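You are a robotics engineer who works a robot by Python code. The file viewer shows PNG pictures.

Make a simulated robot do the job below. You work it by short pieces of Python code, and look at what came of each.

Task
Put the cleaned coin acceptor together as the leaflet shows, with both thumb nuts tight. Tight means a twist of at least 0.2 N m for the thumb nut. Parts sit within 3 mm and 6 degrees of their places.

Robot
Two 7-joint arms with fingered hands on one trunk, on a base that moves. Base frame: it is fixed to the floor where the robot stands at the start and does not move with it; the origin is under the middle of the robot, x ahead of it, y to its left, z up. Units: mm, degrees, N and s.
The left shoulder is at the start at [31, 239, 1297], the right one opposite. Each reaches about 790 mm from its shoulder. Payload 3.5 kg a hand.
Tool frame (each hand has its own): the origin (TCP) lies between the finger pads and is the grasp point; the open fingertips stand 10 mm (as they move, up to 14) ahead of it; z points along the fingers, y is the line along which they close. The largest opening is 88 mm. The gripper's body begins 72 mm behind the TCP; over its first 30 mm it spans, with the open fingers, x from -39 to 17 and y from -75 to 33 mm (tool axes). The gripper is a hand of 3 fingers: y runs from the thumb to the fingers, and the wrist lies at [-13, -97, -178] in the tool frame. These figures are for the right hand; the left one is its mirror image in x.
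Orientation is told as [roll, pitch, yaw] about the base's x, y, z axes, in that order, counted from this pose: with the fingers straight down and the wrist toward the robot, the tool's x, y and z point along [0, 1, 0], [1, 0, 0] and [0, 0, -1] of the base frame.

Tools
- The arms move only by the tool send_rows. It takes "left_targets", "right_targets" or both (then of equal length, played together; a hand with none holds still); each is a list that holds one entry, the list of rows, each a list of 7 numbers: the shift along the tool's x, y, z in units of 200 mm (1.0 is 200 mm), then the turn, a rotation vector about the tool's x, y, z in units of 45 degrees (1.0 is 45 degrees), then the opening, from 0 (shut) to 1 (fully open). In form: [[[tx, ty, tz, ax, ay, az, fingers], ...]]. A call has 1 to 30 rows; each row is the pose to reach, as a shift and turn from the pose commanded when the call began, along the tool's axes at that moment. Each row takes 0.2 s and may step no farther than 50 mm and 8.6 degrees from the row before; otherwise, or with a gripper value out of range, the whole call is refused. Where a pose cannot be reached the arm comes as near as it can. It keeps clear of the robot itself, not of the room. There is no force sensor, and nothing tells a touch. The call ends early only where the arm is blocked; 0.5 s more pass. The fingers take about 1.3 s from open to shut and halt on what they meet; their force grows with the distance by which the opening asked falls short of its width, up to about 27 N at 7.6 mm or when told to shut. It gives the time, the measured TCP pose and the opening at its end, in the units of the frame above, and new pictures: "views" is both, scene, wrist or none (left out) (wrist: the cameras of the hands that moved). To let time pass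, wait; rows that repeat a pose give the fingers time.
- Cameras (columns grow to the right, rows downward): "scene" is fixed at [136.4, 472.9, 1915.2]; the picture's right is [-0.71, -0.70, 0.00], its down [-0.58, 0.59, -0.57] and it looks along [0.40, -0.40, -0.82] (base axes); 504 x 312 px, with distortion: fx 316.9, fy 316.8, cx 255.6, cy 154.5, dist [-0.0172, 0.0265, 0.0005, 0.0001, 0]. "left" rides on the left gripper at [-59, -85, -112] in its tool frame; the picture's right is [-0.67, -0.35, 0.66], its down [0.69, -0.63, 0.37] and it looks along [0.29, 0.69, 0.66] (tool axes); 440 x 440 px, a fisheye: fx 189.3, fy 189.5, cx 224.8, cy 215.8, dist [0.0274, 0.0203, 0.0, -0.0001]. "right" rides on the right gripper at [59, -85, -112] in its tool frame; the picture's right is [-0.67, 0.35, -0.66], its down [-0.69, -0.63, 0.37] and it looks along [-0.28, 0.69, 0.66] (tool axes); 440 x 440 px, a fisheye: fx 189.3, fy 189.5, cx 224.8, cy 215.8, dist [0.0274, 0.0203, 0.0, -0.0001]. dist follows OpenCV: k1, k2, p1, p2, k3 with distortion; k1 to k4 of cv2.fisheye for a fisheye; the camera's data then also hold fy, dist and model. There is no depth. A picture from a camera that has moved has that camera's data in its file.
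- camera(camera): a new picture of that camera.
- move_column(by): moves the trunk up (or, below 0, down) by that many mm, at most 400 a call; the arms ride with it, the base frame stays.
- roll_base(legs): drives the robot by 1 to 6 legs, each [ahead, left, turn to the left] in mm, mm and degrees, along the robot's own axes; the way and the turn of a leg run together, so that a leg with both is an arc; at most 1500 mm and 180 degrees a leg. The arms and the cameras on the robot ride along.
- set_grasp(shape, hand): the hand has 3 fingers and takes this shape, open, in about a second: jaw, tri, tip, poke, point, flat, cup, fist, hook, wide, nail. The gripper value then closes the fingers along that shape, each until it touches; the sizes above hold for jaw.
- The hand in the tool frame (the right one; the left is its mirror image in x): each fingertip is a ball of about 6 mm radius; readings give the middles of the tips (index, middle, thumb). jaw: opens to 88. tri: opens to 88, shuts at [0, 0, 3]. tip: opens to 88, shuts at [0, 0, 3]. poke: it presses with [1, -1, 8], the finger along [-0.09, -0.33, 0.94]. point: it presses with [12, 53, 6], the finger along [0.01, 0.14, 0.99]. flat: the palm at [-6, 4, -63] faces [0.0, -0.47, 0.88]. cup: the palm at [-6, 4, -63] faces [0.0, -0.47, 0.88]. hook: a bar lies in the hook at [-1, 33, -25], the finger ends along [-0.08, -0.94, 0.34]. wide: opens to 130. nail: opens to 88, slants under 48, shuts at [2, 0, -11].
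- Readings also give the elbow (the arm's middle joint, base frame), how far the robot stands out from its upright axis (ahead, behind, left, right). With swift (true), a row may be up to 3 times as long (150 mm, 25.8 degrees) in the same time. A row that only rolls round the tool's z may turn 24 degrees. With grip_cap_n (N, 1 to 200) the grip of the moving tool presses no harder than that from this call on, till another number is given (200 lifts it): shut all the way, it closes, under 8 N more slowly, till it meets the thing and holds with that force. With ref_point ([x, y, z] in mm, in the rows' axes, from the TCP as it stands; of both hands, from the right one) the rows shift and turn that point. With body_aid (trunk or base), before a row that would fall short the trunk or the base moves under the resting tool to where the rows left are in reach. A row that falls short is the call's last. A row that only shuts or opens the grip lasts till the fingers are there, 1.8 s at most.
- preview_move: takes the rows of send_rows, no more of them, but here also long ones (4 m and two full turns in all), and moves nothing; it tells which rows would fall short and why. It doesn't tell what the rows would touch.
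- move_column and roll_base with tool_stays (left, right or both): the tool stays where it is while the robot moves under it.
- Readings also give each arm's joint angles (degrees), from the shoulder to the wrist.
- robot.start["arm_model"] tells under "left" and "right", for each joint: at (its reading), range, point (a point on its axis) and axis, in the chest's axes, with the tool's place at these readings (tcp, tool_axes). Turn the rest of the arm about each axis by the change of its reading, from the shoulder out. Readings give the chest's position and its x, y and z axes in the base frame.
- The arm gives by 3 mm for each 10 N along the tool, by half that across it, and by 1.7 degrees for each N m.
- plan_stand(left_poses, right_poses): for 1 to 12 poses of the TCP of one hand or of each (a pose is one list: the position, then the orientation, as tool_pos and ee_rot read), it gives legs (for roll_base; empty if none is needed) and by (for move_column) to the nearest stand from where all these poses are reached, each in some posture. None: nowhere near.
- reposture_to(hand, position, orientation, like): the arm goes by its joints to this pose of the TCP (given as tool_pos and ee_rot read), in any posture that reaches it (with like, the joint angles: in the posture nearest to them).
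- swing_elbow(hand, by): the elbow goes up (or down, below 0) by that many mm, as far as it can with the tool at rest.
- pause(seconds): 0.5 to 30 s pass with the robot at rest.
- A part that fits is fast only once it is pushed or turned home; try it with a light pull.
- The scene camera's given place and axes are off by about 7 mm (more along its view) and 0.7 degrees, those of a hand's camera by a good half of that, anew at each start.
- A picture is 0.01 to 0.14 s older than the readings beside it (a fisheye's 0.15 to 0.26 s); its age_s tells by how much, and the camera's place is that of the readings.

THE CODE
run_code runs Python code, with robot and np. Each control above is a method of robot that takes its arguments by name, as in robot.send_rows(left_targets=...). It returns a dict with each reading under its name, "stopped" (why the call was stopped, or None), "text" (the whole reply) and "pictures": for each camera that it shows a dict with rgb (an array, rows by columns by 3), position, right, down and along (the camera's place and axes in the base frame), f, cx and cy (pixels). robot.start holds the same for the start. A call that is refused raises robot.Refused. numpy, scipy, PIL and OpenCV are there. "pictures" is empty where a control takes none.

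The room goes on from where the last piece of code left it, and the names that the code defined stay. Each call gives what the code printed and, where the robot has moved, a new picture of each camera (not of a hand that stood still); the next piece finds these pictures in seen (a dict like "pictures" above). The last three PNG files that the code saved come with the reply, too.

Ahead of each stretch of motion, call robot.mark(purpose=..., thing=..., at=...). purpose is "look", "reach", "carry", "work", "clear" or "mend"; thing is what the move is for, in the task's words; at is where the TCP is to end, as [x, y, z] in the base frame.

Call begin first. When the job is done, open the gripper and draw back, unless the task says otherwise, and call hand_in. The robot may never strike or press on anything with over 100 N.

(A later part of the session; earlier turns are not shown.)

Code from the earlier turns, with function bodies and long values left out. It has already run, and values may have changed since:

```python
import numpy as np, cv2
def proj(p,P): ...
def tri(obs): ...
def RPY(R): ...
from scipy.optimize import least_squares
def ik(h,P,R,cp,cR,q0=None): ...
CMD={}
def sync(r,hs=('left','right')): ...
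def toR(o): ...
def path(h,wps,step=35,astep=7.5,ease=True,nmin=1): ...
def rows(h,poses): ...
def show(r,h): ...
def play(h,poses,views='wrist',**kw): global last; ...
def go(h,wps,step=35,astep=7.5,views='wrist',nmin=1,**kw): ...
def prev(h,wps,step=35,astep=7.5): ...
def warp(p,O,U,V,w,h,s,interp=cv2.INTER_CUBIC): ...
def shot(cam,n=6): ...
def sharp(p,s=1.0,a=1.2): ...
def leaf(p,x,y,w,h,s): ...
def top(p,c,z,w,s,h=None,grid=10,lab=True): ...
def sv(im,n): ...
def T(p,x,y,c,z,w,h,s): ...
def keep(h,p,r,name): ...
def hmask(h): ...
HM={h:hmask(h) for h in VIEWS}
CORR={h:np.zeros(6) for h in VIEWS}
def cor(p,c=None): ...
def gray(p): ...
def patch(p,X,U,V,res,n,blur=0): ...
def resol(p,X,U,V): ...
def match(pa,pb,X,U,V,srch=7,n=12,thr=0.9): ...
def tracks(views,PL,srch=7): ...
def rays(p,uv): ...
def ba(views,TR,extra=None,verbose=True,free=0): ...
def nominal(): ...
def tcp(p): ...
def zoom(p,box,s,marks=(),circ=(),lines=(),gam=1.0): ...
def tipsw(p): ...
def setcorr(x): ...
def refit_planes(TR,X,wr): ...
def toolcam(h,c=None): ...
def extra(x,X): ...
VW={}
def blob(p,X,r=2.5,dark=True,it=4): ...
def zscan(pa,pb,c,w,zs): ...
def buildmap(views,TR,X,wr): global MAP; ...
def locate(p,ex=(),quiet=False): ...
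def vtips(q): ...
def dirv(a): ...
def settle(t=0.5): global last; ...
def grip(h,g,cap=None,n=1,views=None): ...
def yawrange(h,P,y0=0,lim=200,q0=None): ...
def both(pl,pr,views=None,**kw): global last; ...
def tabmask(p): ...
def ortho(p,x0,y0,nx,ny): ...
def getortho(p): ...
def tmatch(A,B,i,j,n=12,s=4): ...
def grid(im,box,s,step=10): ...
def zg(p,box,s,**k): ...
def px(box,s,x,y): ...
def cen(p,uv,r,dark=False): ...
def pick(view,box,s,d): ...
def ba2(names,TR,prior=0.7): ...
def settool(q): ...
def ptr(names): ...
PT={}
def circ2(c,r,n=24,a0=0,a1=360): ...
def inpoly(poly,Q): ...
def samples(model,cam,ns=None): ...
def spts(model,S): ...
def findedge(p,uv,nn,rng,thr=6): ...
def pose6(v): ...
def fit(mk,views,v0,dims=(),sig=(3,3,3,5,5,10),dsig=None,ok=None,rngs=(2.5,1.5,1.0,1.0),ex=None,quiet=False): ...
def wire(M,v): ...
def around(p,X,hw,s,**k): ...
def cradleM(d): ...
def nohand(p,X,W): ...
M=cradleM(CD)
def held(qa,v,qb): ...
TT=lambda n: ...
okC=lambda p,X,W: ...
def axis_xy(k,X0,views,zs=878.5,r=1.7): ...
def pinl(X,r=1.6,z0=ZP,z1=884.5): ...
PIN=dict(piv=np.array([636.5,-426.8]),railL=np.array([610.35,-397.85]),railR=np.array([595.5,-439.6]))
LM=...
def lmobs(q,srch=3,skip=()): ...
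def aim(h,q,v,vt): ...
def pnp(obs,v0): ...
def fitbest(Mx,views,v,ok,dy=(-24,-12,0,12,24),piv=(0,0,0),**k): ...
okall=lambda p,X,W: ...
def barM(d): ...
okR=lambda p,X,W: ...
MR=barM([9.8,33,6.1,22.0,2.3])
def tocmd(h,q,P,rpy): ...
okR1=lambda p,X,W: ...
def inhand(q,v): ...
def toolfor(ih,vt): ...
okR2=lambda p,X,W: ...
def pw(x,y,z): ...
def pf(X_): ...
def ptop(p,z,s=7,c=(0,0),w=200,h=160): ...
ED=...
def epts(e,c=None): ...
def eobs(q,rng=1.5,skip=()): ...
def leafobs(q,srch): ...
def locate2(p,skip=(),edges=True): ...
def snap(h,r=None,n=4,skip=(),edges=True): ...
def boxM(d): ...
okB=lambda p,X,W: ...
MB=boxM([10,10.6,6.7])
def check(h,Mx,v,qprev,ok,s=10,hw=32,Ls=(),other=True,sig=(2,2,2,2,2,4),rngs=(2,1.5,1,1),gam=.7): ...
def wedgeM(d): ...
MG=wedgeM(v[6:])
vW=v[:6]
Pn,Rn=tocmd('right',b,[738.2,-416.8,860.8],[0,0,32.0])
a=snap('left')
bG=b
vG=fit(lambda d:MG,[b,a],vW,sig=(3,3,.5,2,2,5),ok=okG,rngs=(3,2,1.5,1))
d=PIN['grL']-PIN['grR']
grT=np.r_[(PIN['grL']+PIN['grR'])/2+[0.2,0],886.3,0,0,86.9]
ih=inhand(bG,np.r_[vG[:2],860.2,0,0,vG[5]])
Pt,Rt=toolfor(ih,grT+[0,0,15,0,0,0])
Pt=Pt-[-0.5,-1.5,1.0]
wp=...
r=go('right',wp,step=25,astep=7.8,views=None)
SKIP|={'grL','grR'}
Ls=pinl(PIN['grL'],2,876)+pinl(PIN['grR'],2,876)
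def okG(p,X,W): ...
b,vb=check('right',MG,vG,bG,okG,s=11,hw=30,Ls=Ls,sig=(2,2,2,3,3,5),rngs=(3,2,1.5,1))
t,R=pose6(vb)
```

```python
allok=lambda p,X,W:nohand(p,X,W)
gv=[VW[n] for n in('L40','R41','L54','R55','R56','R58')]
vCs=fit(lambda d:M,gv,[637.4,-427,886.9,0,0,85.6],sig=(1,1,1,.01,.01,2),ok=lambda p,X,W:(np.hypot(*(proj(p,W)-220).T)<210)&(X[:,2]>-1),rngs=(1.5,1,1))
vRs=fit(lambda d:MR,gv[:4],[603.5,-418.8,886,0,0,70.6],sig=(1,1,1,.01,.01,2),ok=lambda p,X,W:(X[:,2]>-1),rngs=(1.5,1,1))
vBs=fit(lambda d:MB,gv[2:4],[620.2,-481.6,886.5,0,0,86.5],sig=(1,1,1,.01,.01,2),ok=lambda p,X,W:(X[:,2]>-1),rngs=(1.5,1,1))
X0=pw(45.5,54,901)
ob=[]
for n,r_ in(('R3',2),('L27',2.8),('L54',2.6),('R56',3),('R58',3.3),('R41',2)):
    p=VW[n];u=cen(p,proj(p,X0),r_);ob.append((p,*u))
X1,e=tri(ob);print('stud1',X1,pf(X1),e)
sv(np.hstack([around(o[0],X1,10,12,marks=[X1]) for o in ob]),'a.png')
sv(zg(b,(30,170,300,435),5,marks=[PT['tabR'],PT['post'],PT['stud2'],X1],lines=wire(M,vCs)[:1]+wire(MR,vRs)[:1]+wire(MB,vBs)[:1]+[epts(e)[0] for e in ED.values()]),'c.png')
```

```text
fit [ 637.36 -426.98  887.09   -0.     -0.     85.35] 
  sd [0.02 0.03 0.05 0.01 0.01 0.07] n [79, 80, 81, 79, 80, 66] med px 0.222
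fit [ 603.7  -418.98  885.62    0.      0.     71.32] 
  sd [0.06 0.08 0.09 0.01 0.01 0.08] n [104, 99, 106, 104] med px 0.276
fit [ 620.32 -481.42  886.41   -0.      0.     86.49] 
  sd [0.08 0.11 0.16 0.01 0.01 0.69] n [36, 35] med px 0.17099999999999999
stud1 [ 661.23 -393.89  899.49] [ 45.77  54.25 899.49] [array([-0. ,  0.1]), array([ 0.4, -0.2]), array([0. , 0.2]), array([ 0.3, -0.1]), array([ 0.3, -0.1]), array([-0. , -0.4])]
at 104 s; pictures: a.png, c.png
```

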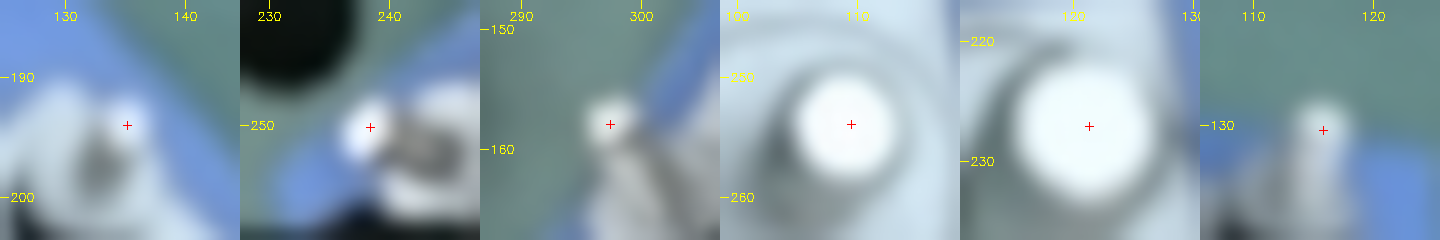

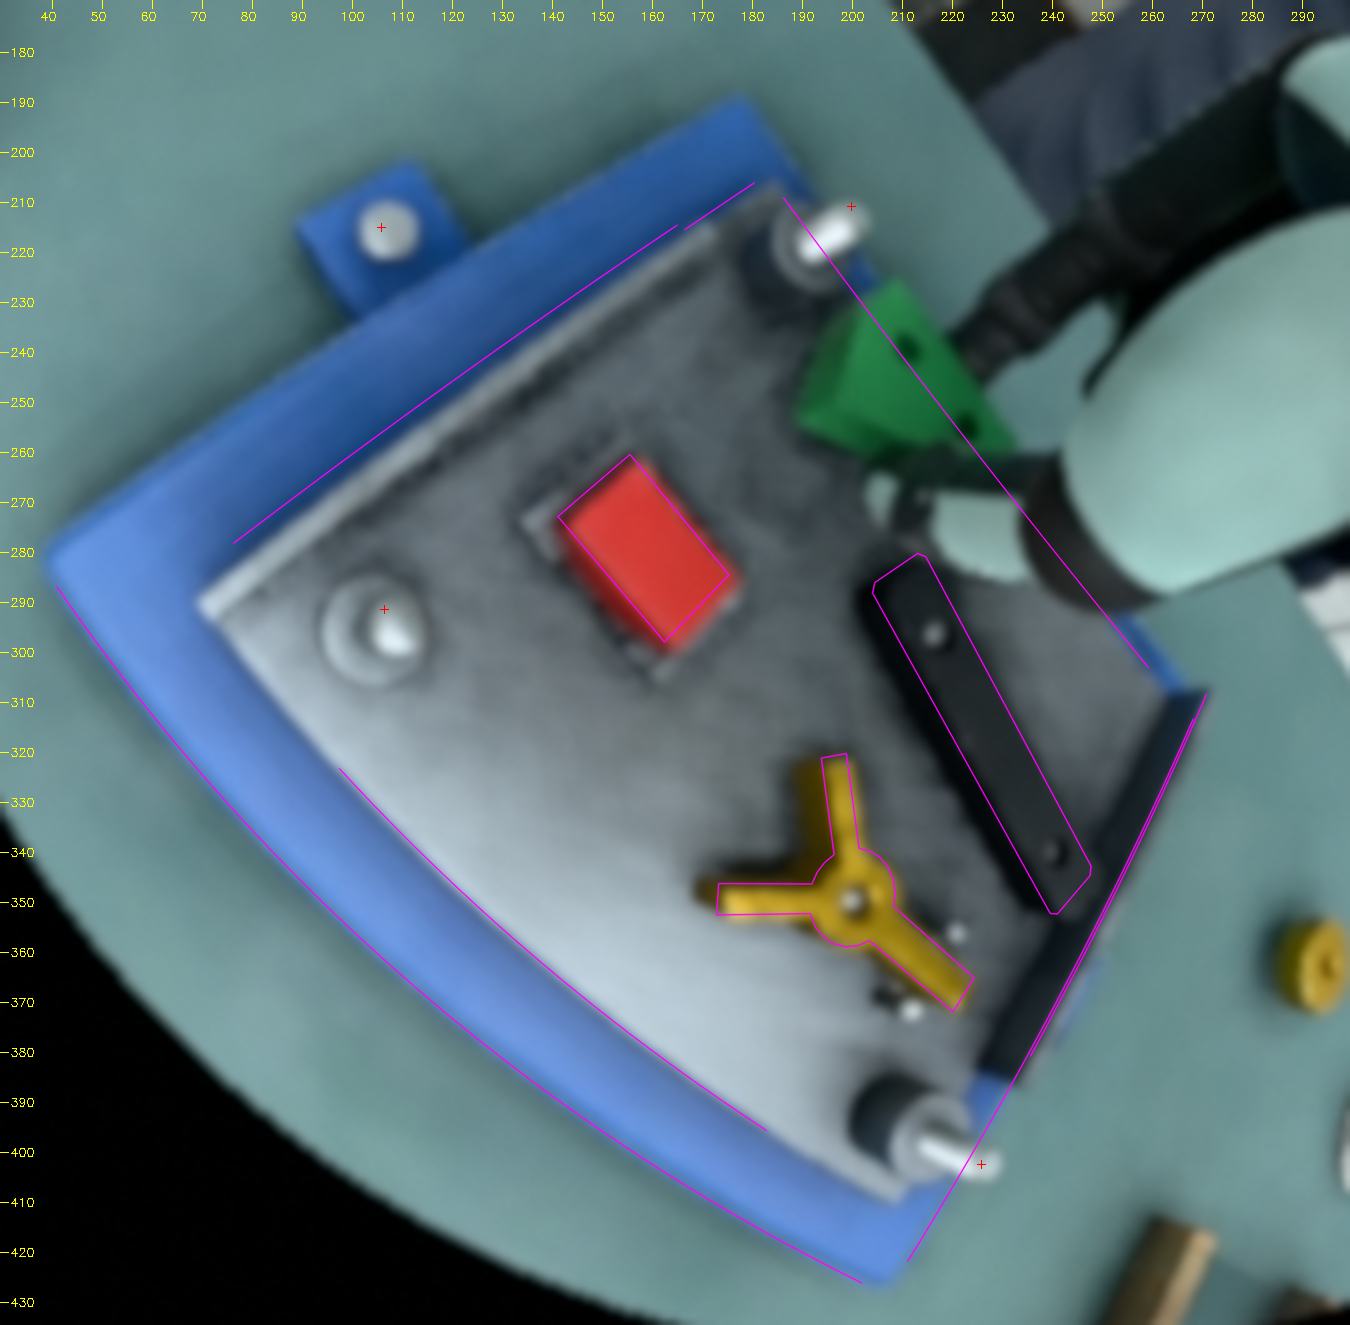

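```python
PT['stud1']=X1
STAT={'cradle':(M,vCs,0.25),'red':(MB,vBs,0.35)}
BLOB={'tabR':(PT['tabR'],4.3),'tabL':(PT['tabL'],4.3)}
def sobs(q,rng,skip=()):
    o=[]
    for k,(Mx,v,sg) in STAT.items():
        if k in skip: continue
        t,R=pose6(v);S=[s for s in samples(Mx,R.T@(q['position']-t)) if s[0]=='t'];X_,T_=spts(Mx,S);W=X_@R.T+t
        uv=proj(q,W);m=(uv.min(1)>4)&(uv.max(1)<435)&nohand(q,X_,W)
        tt=proj(q,W+.1*T_@R.T)-uv;nn=np.c_[tt[:,1],-tt[:,0]];nn/=np.linalg.norm(nn,axis=1)[:,None];off,w=findedge(q,uv,nn,rng,thr=8);m&=w>0
        if m.mean()>0.6: o.append((k,W[m],(uv+nn*off[:,None])[m],nn[m],np.sqrt(8/m.sum())/sg))
    return o
def bobs(q,skip=()):
    o=[]
    for k,(Y,r_) in BLOB.items():
        if k in skip: continue
        u=proj(q,Y);c=pf(q['position']);y=pf(Y)[1]
        if not(8<u[0]<431 and 8<u[1]<431) or HM[q['hand']][int(u[1]),int(u[0])]==0: continue
        if k.startswith('tab') and (y-c[1])*np.sign(y)>(c[2]-855)*0.62: continue
        u2=cen(q,u,r_*189/np.linalg.norm(q['position']-Y))
        if 0<np.linalg.norm(u2-u)<4: o.append((k,Y,u2))
    return o
def locate2(p,skip=(),edges=True,pts=()):
    q=locate(p,pts,quiet=True);d=q['d'];Xs,uv=leafobs(q,2);lw=0.12*max(1,np.sqrt(len(Xs)/40))
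    for rng in((None,None,2,1.2) if len(Xs)<20 else (2,1.2)):
        o=lmobs(q,skip=skip);o+=[x_ for x_ in (bobs(q,skip) if edges else []) if x_[0] not in [y_[0] for y_ in o]]
        eo=eobs(q,rng,skip) if edges and rng else [];so=sobs(q,rng or 2.5,skip) if edges else []
        def f(d):
            c=cor(p,CORR[p['hand']]+d)
            return np.concatenate([(proj(c,Xs)-uv).ravel()/lw,d/[.12,.12,.12,1.2,1.2,1.2]]+[(proj(c,Y)-u)/0.2 for k,Y,u in o]+[(proj(c,Y)-u)/0.25 for Y,u in pts]+[((proj(c,epts(ED[e[0]])[0][e[1]])-e[2])*e[3]).sum(1)*e[4]/0.22 for e in eo]+[((proj(c,s_[1])-s_[2])*s_[3]).sum(1)*s_[4] for s_ in so])
        s=least_squares(f,d,loss='soft_l1');d=s.x;q=cor(p,CORR[p['hand']]+d)
    q['d']=d;settool(q);VW[q['name']]=q
    print(q['name'],'n',len(Xs),'vis tcp',q['TP'],RPY(q['TR']),'| vis-cmd',q['TP']-p['cmd'][0],'vis-read',q['TP']-p['P'])
    print('   lm',{k:np.round(proj(q,Y)-m,1).tolist() for k,Y,m in o},{e[0]:float(((proj(q,epts(ED[e[0]])[0][e[1]])-e[2])*e[3]).sum(1).mean().round(1)) for e in eo},{s_[0]:float(np.median(np.abs(((proj(q,s_[1])-s_[2])*s_[3]).sum(1))).round(2)) for s_ in so})
    return q
b=locate2(b,SKIP);a=VW['L61']
sv(zg(b,(30,170,300,435),5,marks=[PT['tabR'],PT['post'],PT['stud2'],X1,PT['railL'],PT['railR'],PT['piv'],PT['stop2']],lines=wire(M,vCs)[:1]+wire(MR,vRs)[:1]+wire(MB,vBs)[:1]+[epts(e)[0] for e in ED.values()]),'c.png')
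vb=fit(lambda d:MG,[b,a],vb,ok=okG,sig=(2,2,2,3,3,5),rngs=(3,2,1.5,1))
sv(np.hstack([around(q,vb[:3],30,11,lines=wire(MG,vb)+Ls,gam=.7) for q in(b,a)]),'b.png')
t,R=pose6(vb);print([t+R@[s*7.5,0,-10.3] for s in(1,-1)],held(TT(bG['name']),vG,TT(b['name'])))
```

```text
R60 n 0 vis tcp [ 575.39 -465.64  900.24] [  -0.19   -0.35 -170.38] | vis-cmd [ 0.82 -3.63 -0.06] vis-read [ 1.19 -1.24  0.74]
   lm {'tabR': [0.1, 0.1]} {'back': 0.0, 'rshort': 0.2, 'rwall': -0.4, 'lwin': 0.0, 'bback': 0.2} {'cradle': 0.2, 'red': 0.28}
fit [ 574.43 -469.51  899.01   -4.3    -3.06   84.65] 
  sd [0.07 0.06 0.08 0.59 0.46 0.38] n [69, 63] med px 0.135
[array([ 575.95, -461.58,  889.15]), array([ 574.55, -476.49,  888.35])] [ 575.64 -469.    900.63    0.45    0.64   86.67]
at 104 s; pictures: c.png, b.png
```

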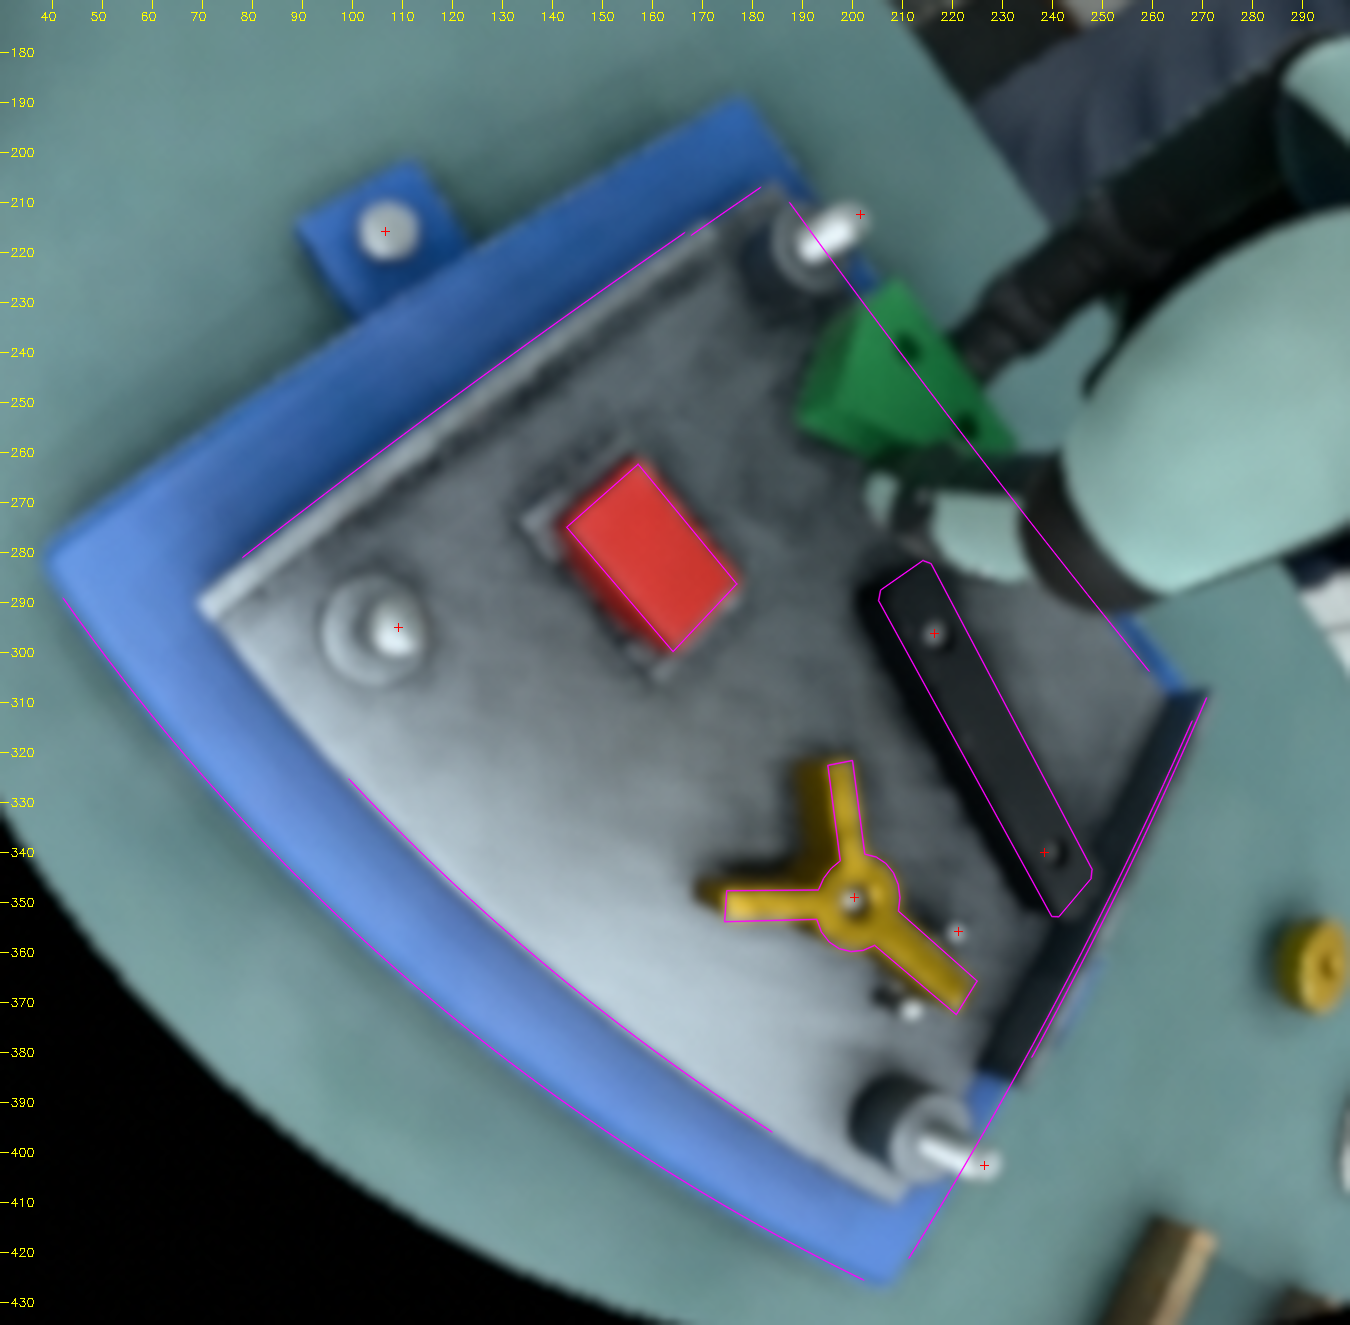

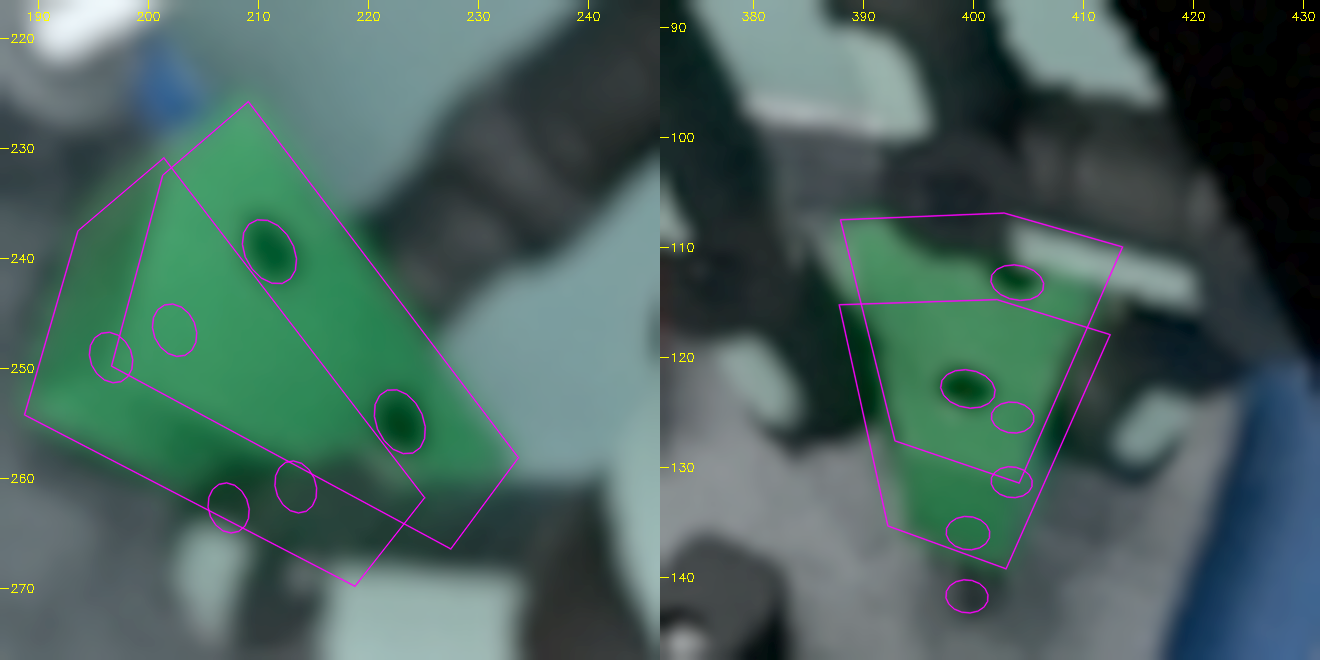

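```python
vs=['L11','R12','R3','L27','L40','R41','L44','L54','R56','R58','R60']
ks=['post','stud1','stud2','piv','stop1','stop2','railL','railR']
PT['stop1']=np.array([645.2,-407.0,884.5])
rowsI=[]
for k in ks:
    row=[]
    for n in vs:
        p=VW[n];u=proj(p,PT[k]);D=np.linalg.norm(p['position']-PT[k]);sc=189/D
        if not(0<u[0]<439 and 0<u[1]<439): row.append(np.zeros((130,130,3),np.uint8));continue
        g=(np.arange(130)-64.5)/10*sc
        im=cv2.remap(np.ascontiguousarray(p['rgb']),np.tile(u[0]+g,(130,1)).astype(np.float32),np.tile((u[1]+g)[:,None],(1,130)).astype(np.float32),cv2.INTER_LANCZOS4)
        cv2.drawMarker(im,(64,64),(255,0,0),cv2.MARKER_CROSS,7,1);cv2.putText(im,k+' '+n,(2,10),0,0.35,(255,255,0),1);row.append(im)
    rowsI.append(np.hstack(row))
sv(np.vstack(rowsI),'a.png')
```

```text
at 104 s; pictures: a.png
```

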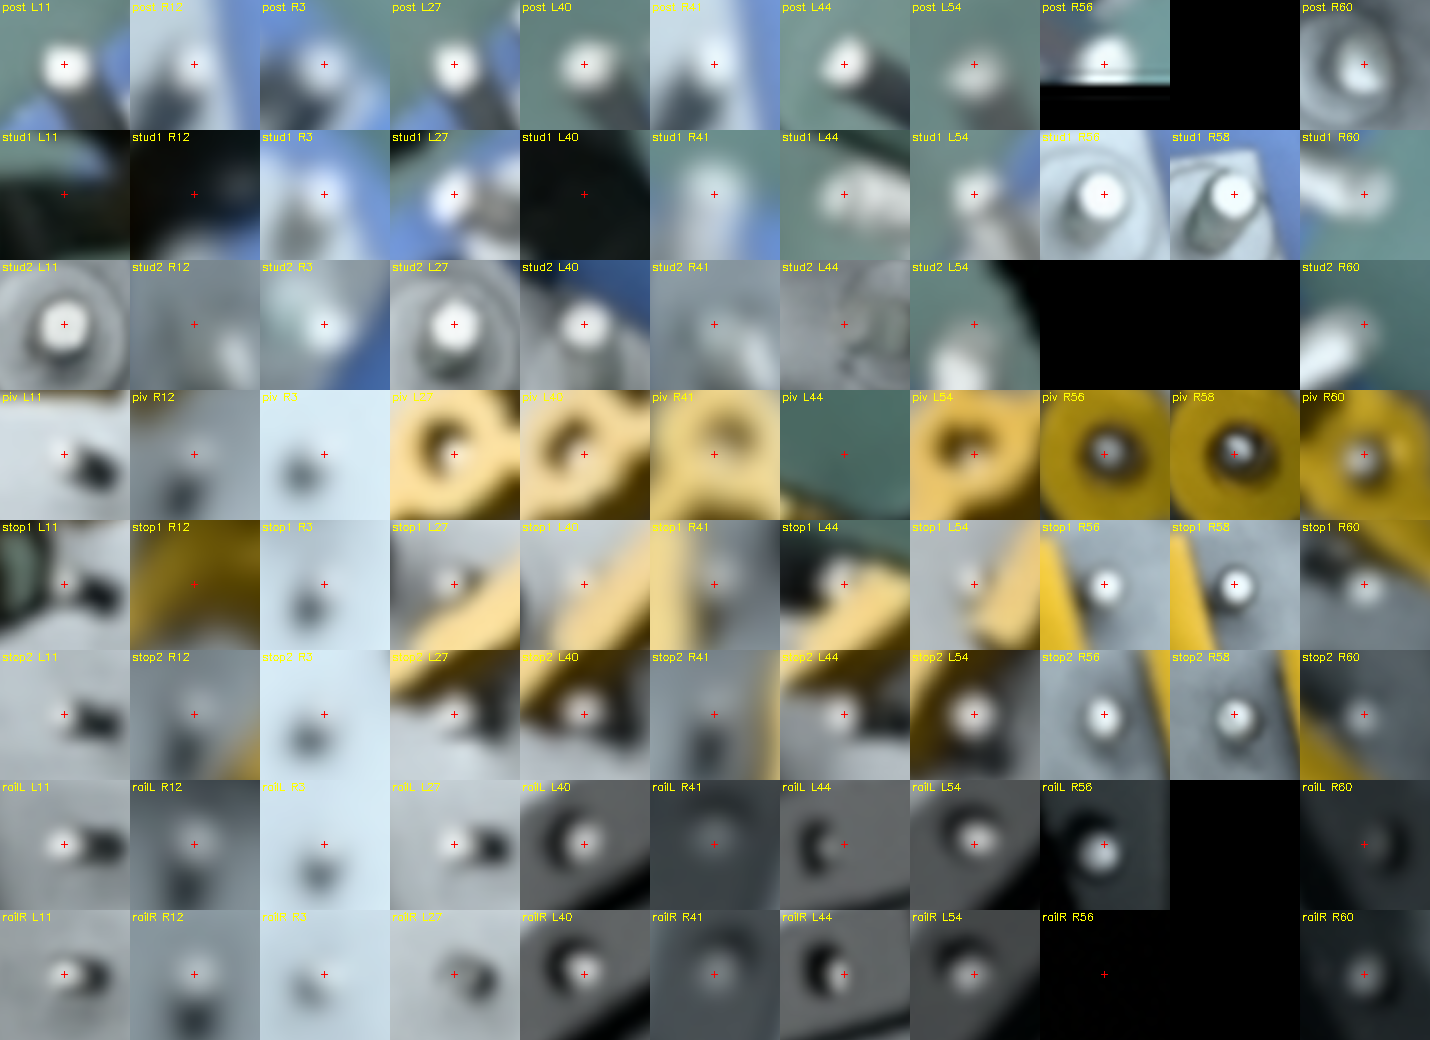

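```python
OFF={'post':dict(L11=(2,2),R12=(0,0),R3=(1,1),L27=(1,2),L40=(2,3),R41=(0,0),L44=(0,-3),L54=(0,10),R60=(-2,2)),
'stud1':dict(R3=(2,0),L27=(-3,2),R41=(0,-3),L44=(-3,4),L54=(0,-1),R56=(-2,1),R58=(-1,1),R60=(3,-2)),
'stud2':dict(L11=(0,2),R3=(1,5),L27=(1,2),L40=(0,1),L54=(-2,12),R60=(-7,2)),
'stop1':dict(R56=(1,2),R58=(2,2),R60=(2,4),L44=(0,-3),L54=(-2,-2)),
'stop2':dict(L27=(1,0),L40=(-1,-2),L44=(-1,2),L54=(0,0),R56=(0,3),R58=(1,3),R60=(-2,2)),
'piv':dict(R56=(3,-4),R58=(4,-6),R60=(-3,5),L11=(-1,-2)),
'railL':dict(L11=(0,0),L27=(-1,0),L40=(0,-4),L54=(3,-6),R56=(-3,9),R41=(0,-7)),
'railR':dict(L11=(0,0),L40=(-1,-4),L54=(-4,0),R41=(0,-3),R60=(1,1))}
OB=[(k,n,proj(VW[n],PT[k])+np.array(o)/10*189/np.linalg.norm(VW[n]['position']-PT[k])) for k in OFF for n,o in OFF[k].items()]
def f(x):
    cs={n:cor(VW[n],CORR[VW[n]['hand']]+VW[n]['d']+x[6*i:6*i+6]) for i,n in enumerate(vs)};X_=x[6*len(vs):].reshape(-1,3)
    return np.concatenate([(proj(cs[n],X_[ks.index(k)])-u)/.25 for k,n,u in OB]+[x[6*i:6*i+6]/np.array([.04,.04,.04,.15,.15,.15])/(3 if n=='R60' else 1) for i,n in enumerate(vs)])
s=least_squares(f,np.r_[np.zeros(6*len(vs)),np.ravel([PT[k] for k in ks])],loss='soft_l1')
print(s.x[:6*len(vs)].reshape(-1,6)[-1]);PN={}
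for k,Y in zip(ks,s.x[6*len(vs):].reshape(-1,3)): print(k,Y,pf(Y),Y-PT[k]);PN[k]=Y
q=cor(b,CORR['right']+b['d']+s.x[6*len(vs)-6:6*len(vs)]);q['d']=b['d']+s.x[6*len(vs)-6:6*len(vs)];settool(q);VW['R60']=q;b=q;print(b['TP'],RPY(b['TR']))
for k in('post','stud1','stud2'): PT[k]=PN[k]
LM['post']['X']=PN['post'];LM['stud2']['X']=PN['stud2']
for k in('post','stud2'): LM[k]['refs']+=[n for n in('L27','L40','L54','R60','L44','R41') if n in OFF[k]]
LM['stud1']=dict(X=PN['stud1'],refs=list(OFF['stud1']),ang=15)
for k in('stop2','railR','piv'): LM[k+'_']=dict(X=PN[k],refs=['R60'],ang=12,n=7)
LM['tabR']['refs'].append('R60');LM['tabL']['refs']+=['L54','R56','R58'];LM.pop('cFR')
vb=fit(lambda d:MG,[b,a],vb,ok=okG,sig=(2,2,2,3,3,5),rngs=(1.5,1))
t,R=pose6(vb);print([t+R@[s*7.5,0,-10.3] for s in(1,-1)])
```

```text
[ 0.    0.02  0.01  0.04 -0.09  0.07]
post [ 653.04 -500.06  907.47] [ 43.52 -52.22 907.47] [ 0.08 -0.01 -0.33]
stud1 [ 660.96 -393.96  899.88] [ 45.51  54.16 899.88] [-0.27 -0.07  0.39]
stud2 [ 566.18 -497.1   900.05] [-43.37 -54.1  900.05] [-0.02 -0.17 -0.81]
piv [ 637.2  -426.71  884.98] [ 23.61  20.14 884.98] [ 0.44  0.27 -0.4 ]
stop1 [ 645.26 -407.16  884.95] [ 30.57  40.11 884.95] [ 0.06 -0.16  0.45]
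stop2 [ 630.97 -406.32  884.42] [ 16.26  40.15 884.42] [-0.02 -0.18  0.12]
railL [ 610.54 -397.88  884.91] [ -4.62  47.44 884.91] [-0.21 -0.52  0.9 ]
railR [ 595.76 -439.32  884.95] [-17.06   5.23 884.95] [ 0.06 -0.09  0.36]
[ 575.26 -465.66  900.28] [  -0.19   -0.36 -170.39]
fit [ 574.33 -469.55  899.05   -3.88   -3.05   84.04] 
  sd [0.07 0.06 0.08 0.62 0.48 0.38] n [70, 61] med px 0.153
[array([ 575.86, -461.63,  889.19]), array([ 574.31, -476.53,  888.39])]
at 104 s; pictures: none, as the robot has not moved
```

```python
grT=np.r_[(PIN['grL']+PIN['grR'])/2+[0.2,0],896.6,-0.5,-0.5,86.8]
Pn,Rn=aim('right',b,vb,grT)
r=go('right',[(Pn,Rn)],step=2,astep=2,views=None);settle(0.7)
b,vb=check('right',MG,vb,b,okG,s=11,hw=30,Ls=Ls,sig=(2,2,2,3,3,5),rngs=(2,1.5,1))
t,R=pose6(vb);print([t+R@[s*7.5,0,-10.3] for s in(1,-1)],PIN['grL'],PIN['grR'])
```

```text
right t 104.7 pos [ 575.2 -461.3  898.4] err [ 0.77 -2.06  0.76] rot [1.1, -4.2, -167.2] gap 11.3 q [72.7, 42.0, -74.7, 89.3, 159.9, -137.2, -76.5]  
R62 n 0 vis tcp [ 575.38 -463.32  898.22] [   1.21   -4.06 -167.35] | vis-cmd [ 0.95 -4.08  0.58] vis-read [ 0.08 -2.22 -0.28]
   lm {'post': [0.0, 0.1], 'tabR': [0.2, 0.0], 'stop2_': [-0.2, -0.0], 'piv_': [0.3, -0.2]} {'back': 0.4, 'rshort': 0.2, 'rwall': -0.2, 'lwin': 0.1, 'bback': -0.1} {'cradle': 0.31, 'red': 0.4}
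L63 n 92 vis tcp [ 634.83 -284.16  938.8 ] [ -0.02  -0.19 -18.03] | vis-cmd [-0.17  0.84 -1.2 ] vis-read [ 1.13  0.24 -1.7 ]
   lm {'post': [0.2, 0.0], 'tabL': [0.1, 0.0], 'stud1': [0.1, -0.1]} {'front': 0.0, 'back': 0.0, 'rwall': 0.4, 'bback': 0.0} {'cradle': 0.2, 'red': 0.26}
expected [ 574.61 -467.3   897.18   -0.69   -0.7    87.04]
fit [ 574.7  -467.29  897.26    0.31   -0.38   86.4 ] 
  sd [0.06 0.06 0.07 0.55 0.45 0.33] n [69, 65] med px 0.12
plate frame [-36.53 -23.86 897.26] tips [[0.8, 10.9, 4.2], [-7.1, -3.3, -45.2], [1.7, -14.3, 2.0]] 11.3
[array([ 575.12, -459.73,  887.01]), array([ 574.18, -474.7 ,  886.91])] [ 574.55 -459.31] [ 573.69 -474.43]
at 105 s; pictures: scene, right, b.png
```

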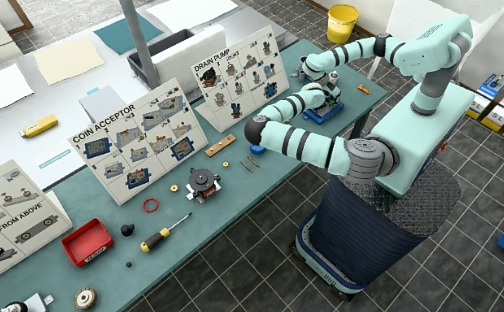

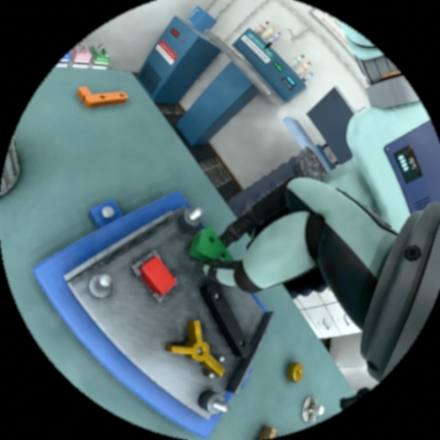

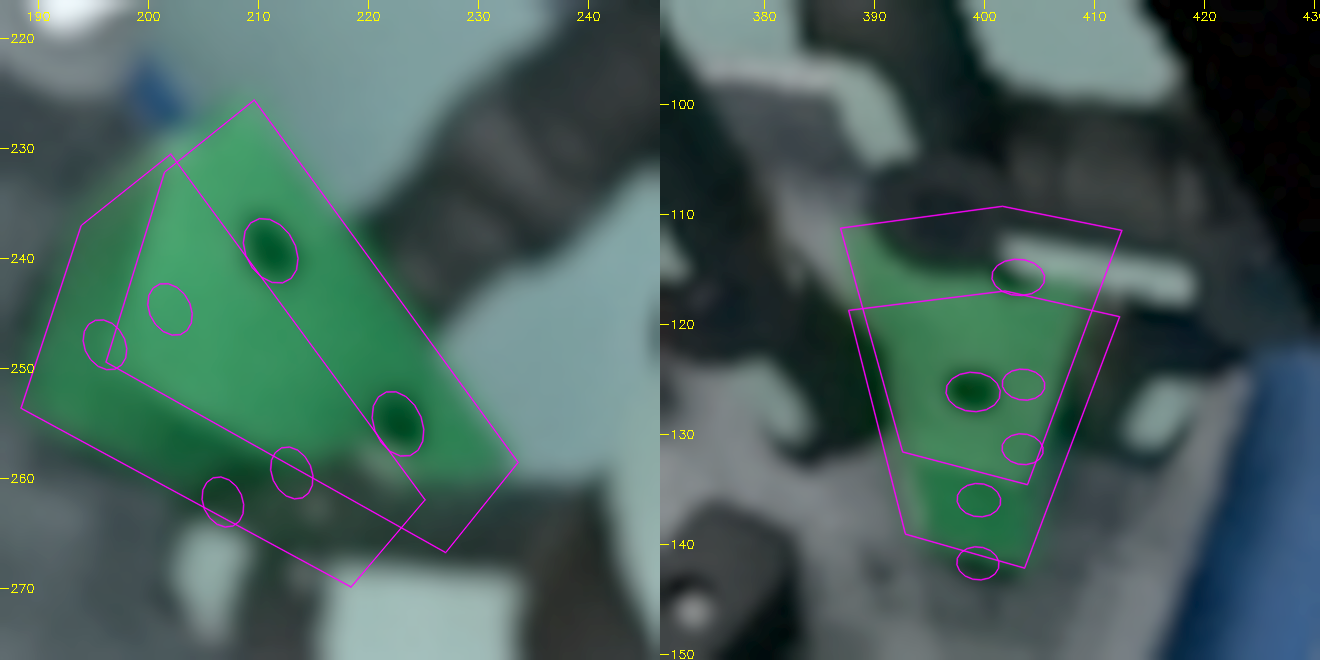

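```python
P0=CMD['right'][0]
r=go('right',[(P0+[-0.3,0.3,-1.5],None),(P0+[-0.3,0.3,-6.3],None)],step=2,views=None);settle()
b,vb=check('right',MG,vb,b,okG,s=11,hw=30,Ls=Ls,sig=(2,2,2,3,3,5),rngs=(2,1.5,1))
t,R=pose6(vb);print([t+R@[s*7.5,0,-10.3] for s in(1,-1)])
```

```text
right t 106.7 pos [ 574.8 -461.6  892.1] err [ 0.67 -2.66  0.76] rot [1.2, -4.1, -167.3] gap 11.4 q [71.8, 41.5, -74.5, 88.7, 158.8, -137.0, -76.9]  
R64 n 0 vis tcp [ 575.07 -462.98  891.6 ] [   1.09   -4.19 -167.31] | vis-cmd [ 0.93 -4.04  0.27] vis-read [ 0.27 -1.38 -0.4 ]
   lm {'post': [0.0, -0.0], 'tabR': [0.1, 0.1], 'stop2_': [-0.3, -0.0], 'piv_': [0.1, 0.1]} {'back': 0.2, 'rshort': 0.0, 'rwall': -0.2, 'lwin': 0.1, 'bback': 0.1} {'cradle': 0.24, 'red': 0.41}
L65 n 92 vis tcp [ 634.81 -284.13  938.99] [ -0.03  -0.15 -18.02] | vis-cmd [-0.19  0.87 -1.01] vis-read [ 1.01  0.27 -1.51]
   lm {'tabL': [0.1, 0.0], 'stud1': [-0.0, 0.1]} {'front': -0.0, 'back': 0.0, 'rwall': 0.1, 'bback': 0.0} {'cradle': 0.11, 'red': 0.21}
expected [ 574.38 -466.95  890.64    0.46   -0.46   86.43]
fit [ 574.65 -467.47  890.89    1.43    0.61   87.61] 
  sd [0.08 0.07 0.09 0.57 0.52 0.39] n [68, 54] med px 0.162
plate frame [-36.56 -24.04 890.89] tips [[0.8, 10.9, 4.2], [-7.1, -3.3, -45.2], [1.7, -14.3, 2.0]] 11.4
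[array([ 574.7 , -460.07,  880.52]), array([ 574.08, -475.06,  880.68])]
at 107 s; pictures: scene, right, b.png
```

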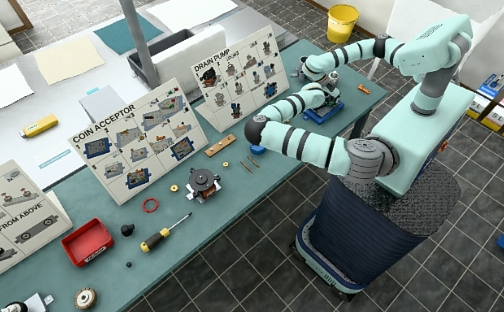

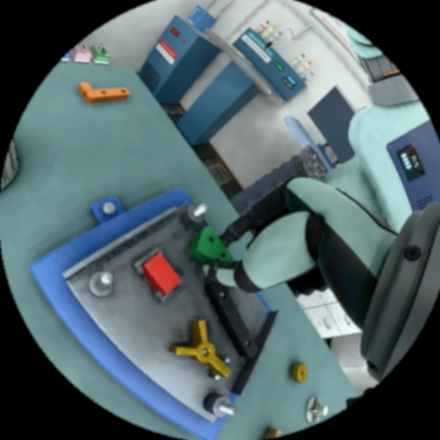

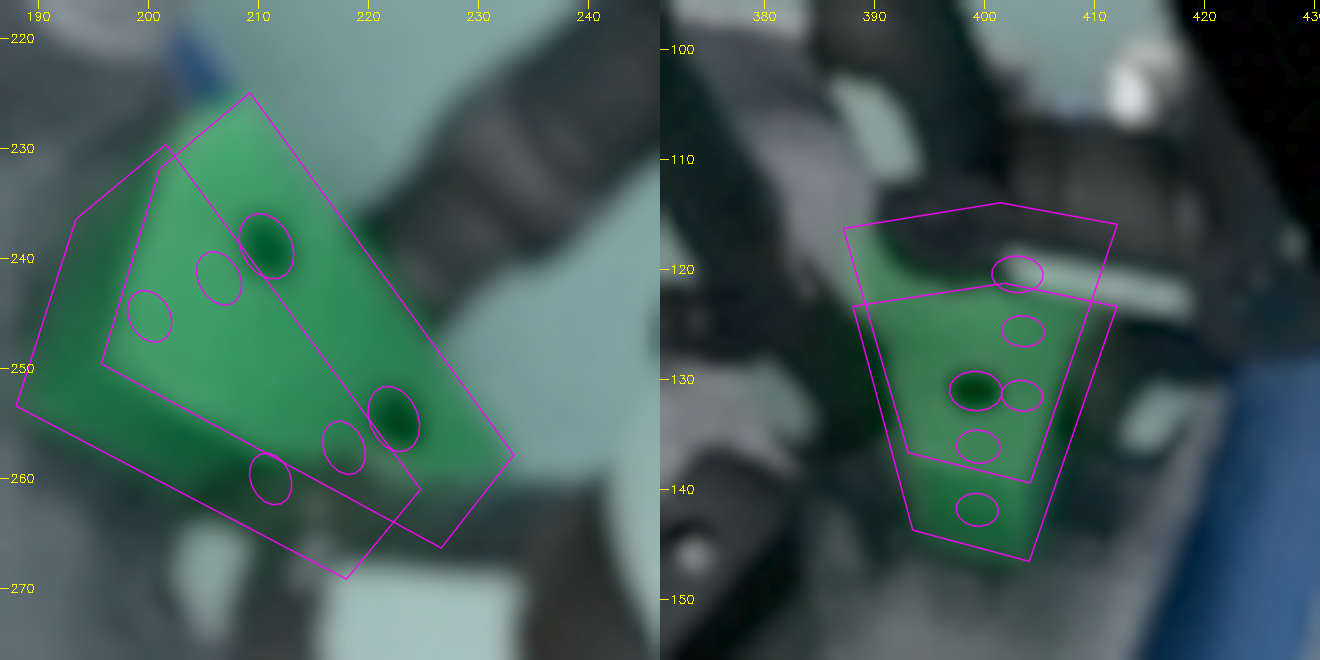

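```python
P0=CMD['right'][0]
r=go('right',[(P0+[0,0.2,-4.9],None)],step=2,views=None);settle()
b,vb=check('right',MG,vb,b,okG,s=11,hw=30,Ls=Ls,sig=(2,2,2,3,3,5),rngs=(2,1.5,1))
if vb[2]<887.6:
    robot.mark(purpose='clear',thing='separator (green wedge)',at=[680,-570,965])
    r=grip('right',0.29,n=2)
    P0,R0c=CMD['right']
    r=go('right',[(P0+[0,0,12],R0c),(P0+[0,0,30],R0c)],step=12,views=None)
    r=go('right',[([585,-470,945],[0,0,178]),([630,-515,965],[0,0,110]),([680,-567,966],[0,0,35])],step=25,astep=8,views=None);settle()
    a=snap('left');b=snap('right')
    vGs=fit(lambda d:MG,[a,b],np.r_[vb[:2],886.3,0,0,86.8],ok=lambda p,X,W:X[:,2]>-1,sig=(2,2,2,2,2,4))
    sv(np.hstack([ptop(p,886,s=4.5,w=160,h=140) for p in (a,b)]),'a.png')
```

```text
right t 108.4 pos [ 573.6 -462.2  888.6] err [-0.53 -3.46  2.16] rot [1.2, -4.1, -167.2] gap 11.5 q [71.3, 41.2, -74.3, 88.5, 158.1, -136.8, -77.2]  
R66 n 0 vis tcp [ 576.08 -461.88  890.49] [   1.19   -3.98 -167.27] | vis-cmd [ 1.95 -3.15  4.05] vis-read [2.58 0.32 1.89]
   lm {'post': [1.1, -2.1], 'tabR': [1.1, 0.1]} {'back': -0.8, 'rshort': 0.3, 'rwall': -0.1, 'bback': 0.3} {}
L67 n 93 vis tcp [ 634.76 -283.91  938.63] [ -0.02  -0.24 -18.01] | vis-cmd [-0.24  1.09 -1.37] vis-read [ 1.16  0.19 -1.87]
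   lm {'tabL': [0.2, 0.2], 'stud1': [0.1, -0.2]} {'front': -0.0, 'back': 0.0, 'rwall': 0.2, 'bback': 0.0} {'cradle': 0.17, 'red': 0.17}
expected [ 575.68 -466.37  889.78    1.21    0.66   87.66]
fit [ 574.56 -466.18  888.48    0.61    1.71   88.91] 
  sd [0.09 0.07 0.11 0.6  0.54 0.42] n [70, 46] med px 0.168
plate frame [-36.72 -22.77 888.48] tips [[0.9, 10.5, 3.7], [-6.6, -2.5, -45.8], [1.7, -14.3, 2.0]] 11.0
at 109 s; pictures: scene, right, b.png
```

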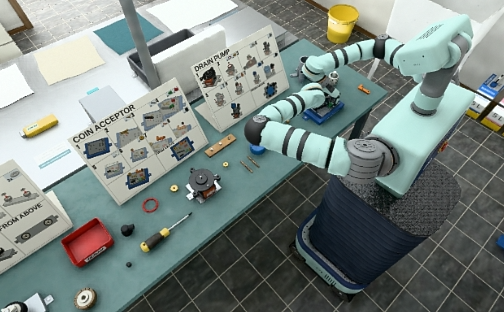

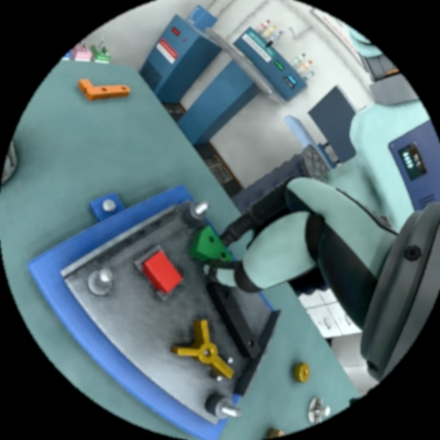

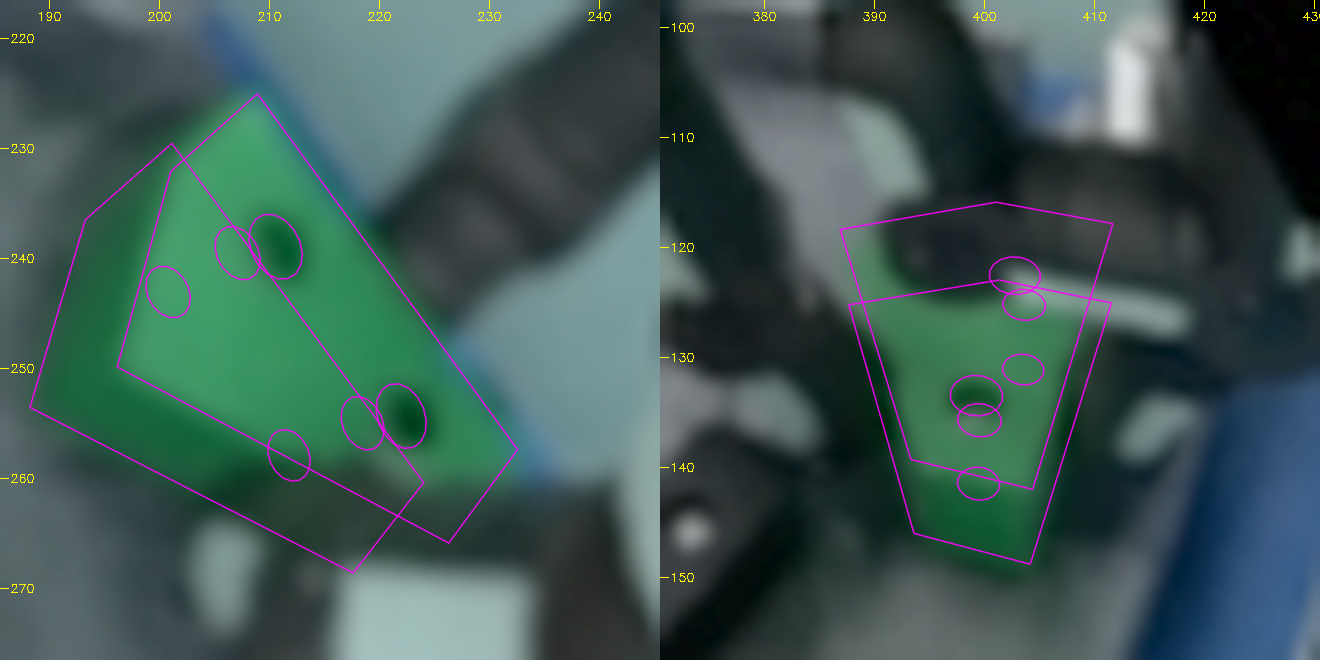

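```python
robot.mark(purpose='clear',thing='separator (green wedge)',at=[680,-570,965])
P0,R0c=CMD['right']
r=play('right',[(P0+[0,0,1],R0c,0.29)]*2,None);print(r['right_fingertips'])
r=go('right',[(P0+[0,0,14],R0c),(P0+[0,0,32],R0c)],step=12,views=None)
r=go('right',[([585,-470,945],[0,0,178]),([630,-515,965],[0,0,110]),([680,-567,966],[0,0,35])],step=25,astep=8,views=None);settle()
a=snap('left');b=snap('right')
vGs=fit(lambda d:MG,[a,b],np.r_[574.3,-467,886.3,0,0,86.8],ok=lambda p,X,W:X[:,2]>-1,sig=(2,2,2,2,2,4))
sv(np.hstack([ptop(p,886,s=4.5,w=160,h=140) for p in (a,b)]),'a.png')
sv(np.hstack([top(sharp(VW[n]),[722,-238],862,160,4.5,h=150,grid=20) for n in('R56','R2')]),'b.png')
sv(np.hstack([top(sharp(VW[n]),[722,-238],862,160,4.5,h=150,grid=20) for n in('R1','R3')]),'c.png')
```

```text
right t 109.8 pos [ 573.4 -461.4  889.5] err [-0.73 -2.66  2.06] rot [1.2, -4.1, -167.4] gap 18.7 q [71.4, 41.2, -74.4, 88.6, 158.2, -136.8, -77.1]  
[[0.7, 15.4, 4.2], [-6.6, -2.5, -45.8], [1.5, -19.6, 1.7]]
right t 111.1 pos [ 575.2 -460.7  920.9] err [ 1.07 -1.96  2.46] rot [1.2, -4.1, -167.2] gap 28.2 q [77.4, 43.9, -77.6, 91.2, 162.9, -134.7, -77.5]  
right t 116.3 pos [ 678.8 -568.9  967.8] err [-1.2 -1.9  1.8] rot [0.1, -0.2, 35.0] gap 28.2 q [68.6, 85.0, -72.1, 113.6, 92.9, -44.9, 26.0]  
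L68 n 92 vis tcp [ 634.77 -284.75  938.94] [  0.02  -0.14 -18.05] | vis-cmd [-0.23  0.25 -1.06] vis-read [ 1.67  0.35 -0.06]
   lm {'post': [0.4, -0.2], 'tabL': [0.1, 0.0], 'stud1': [0.0, 0.1]} {'front': 0.0, 'back': 0.1, 'rwall': 0.1, 'bback': -0.0} {'cradle': 0.21, 'red': 0.2}
R69 n 81 vis tcp [ 678.12 -568.95  967.53] [ 0.14 -0.13 35.02] | vis-cmd [-1.88 -1.95  1.53] vis-read [-0.68 -0.15 -0.17]
   lm {'post': [0.4, -0.1], 'tabR': [0.1, -0.0], 'stud1': [-0.1, 0.0]} {'front': -0.0, 'back': 0.1, 'rshort': -0.1, 'rwall': 0.1, 'lwin': 0.1, 'bback': 0.1} {'cradle': 0.18, 'red': 0.14}
fit [ 573.95 -467.14  886.92   -0.43   -0.83   89.53] 
  sd [0.05 0.08 0.11 0.8  0.52 0.36] n [74, 74] med px 0.294
at 117 s; pictures: scene, right, a.png, b.png, c.png
```

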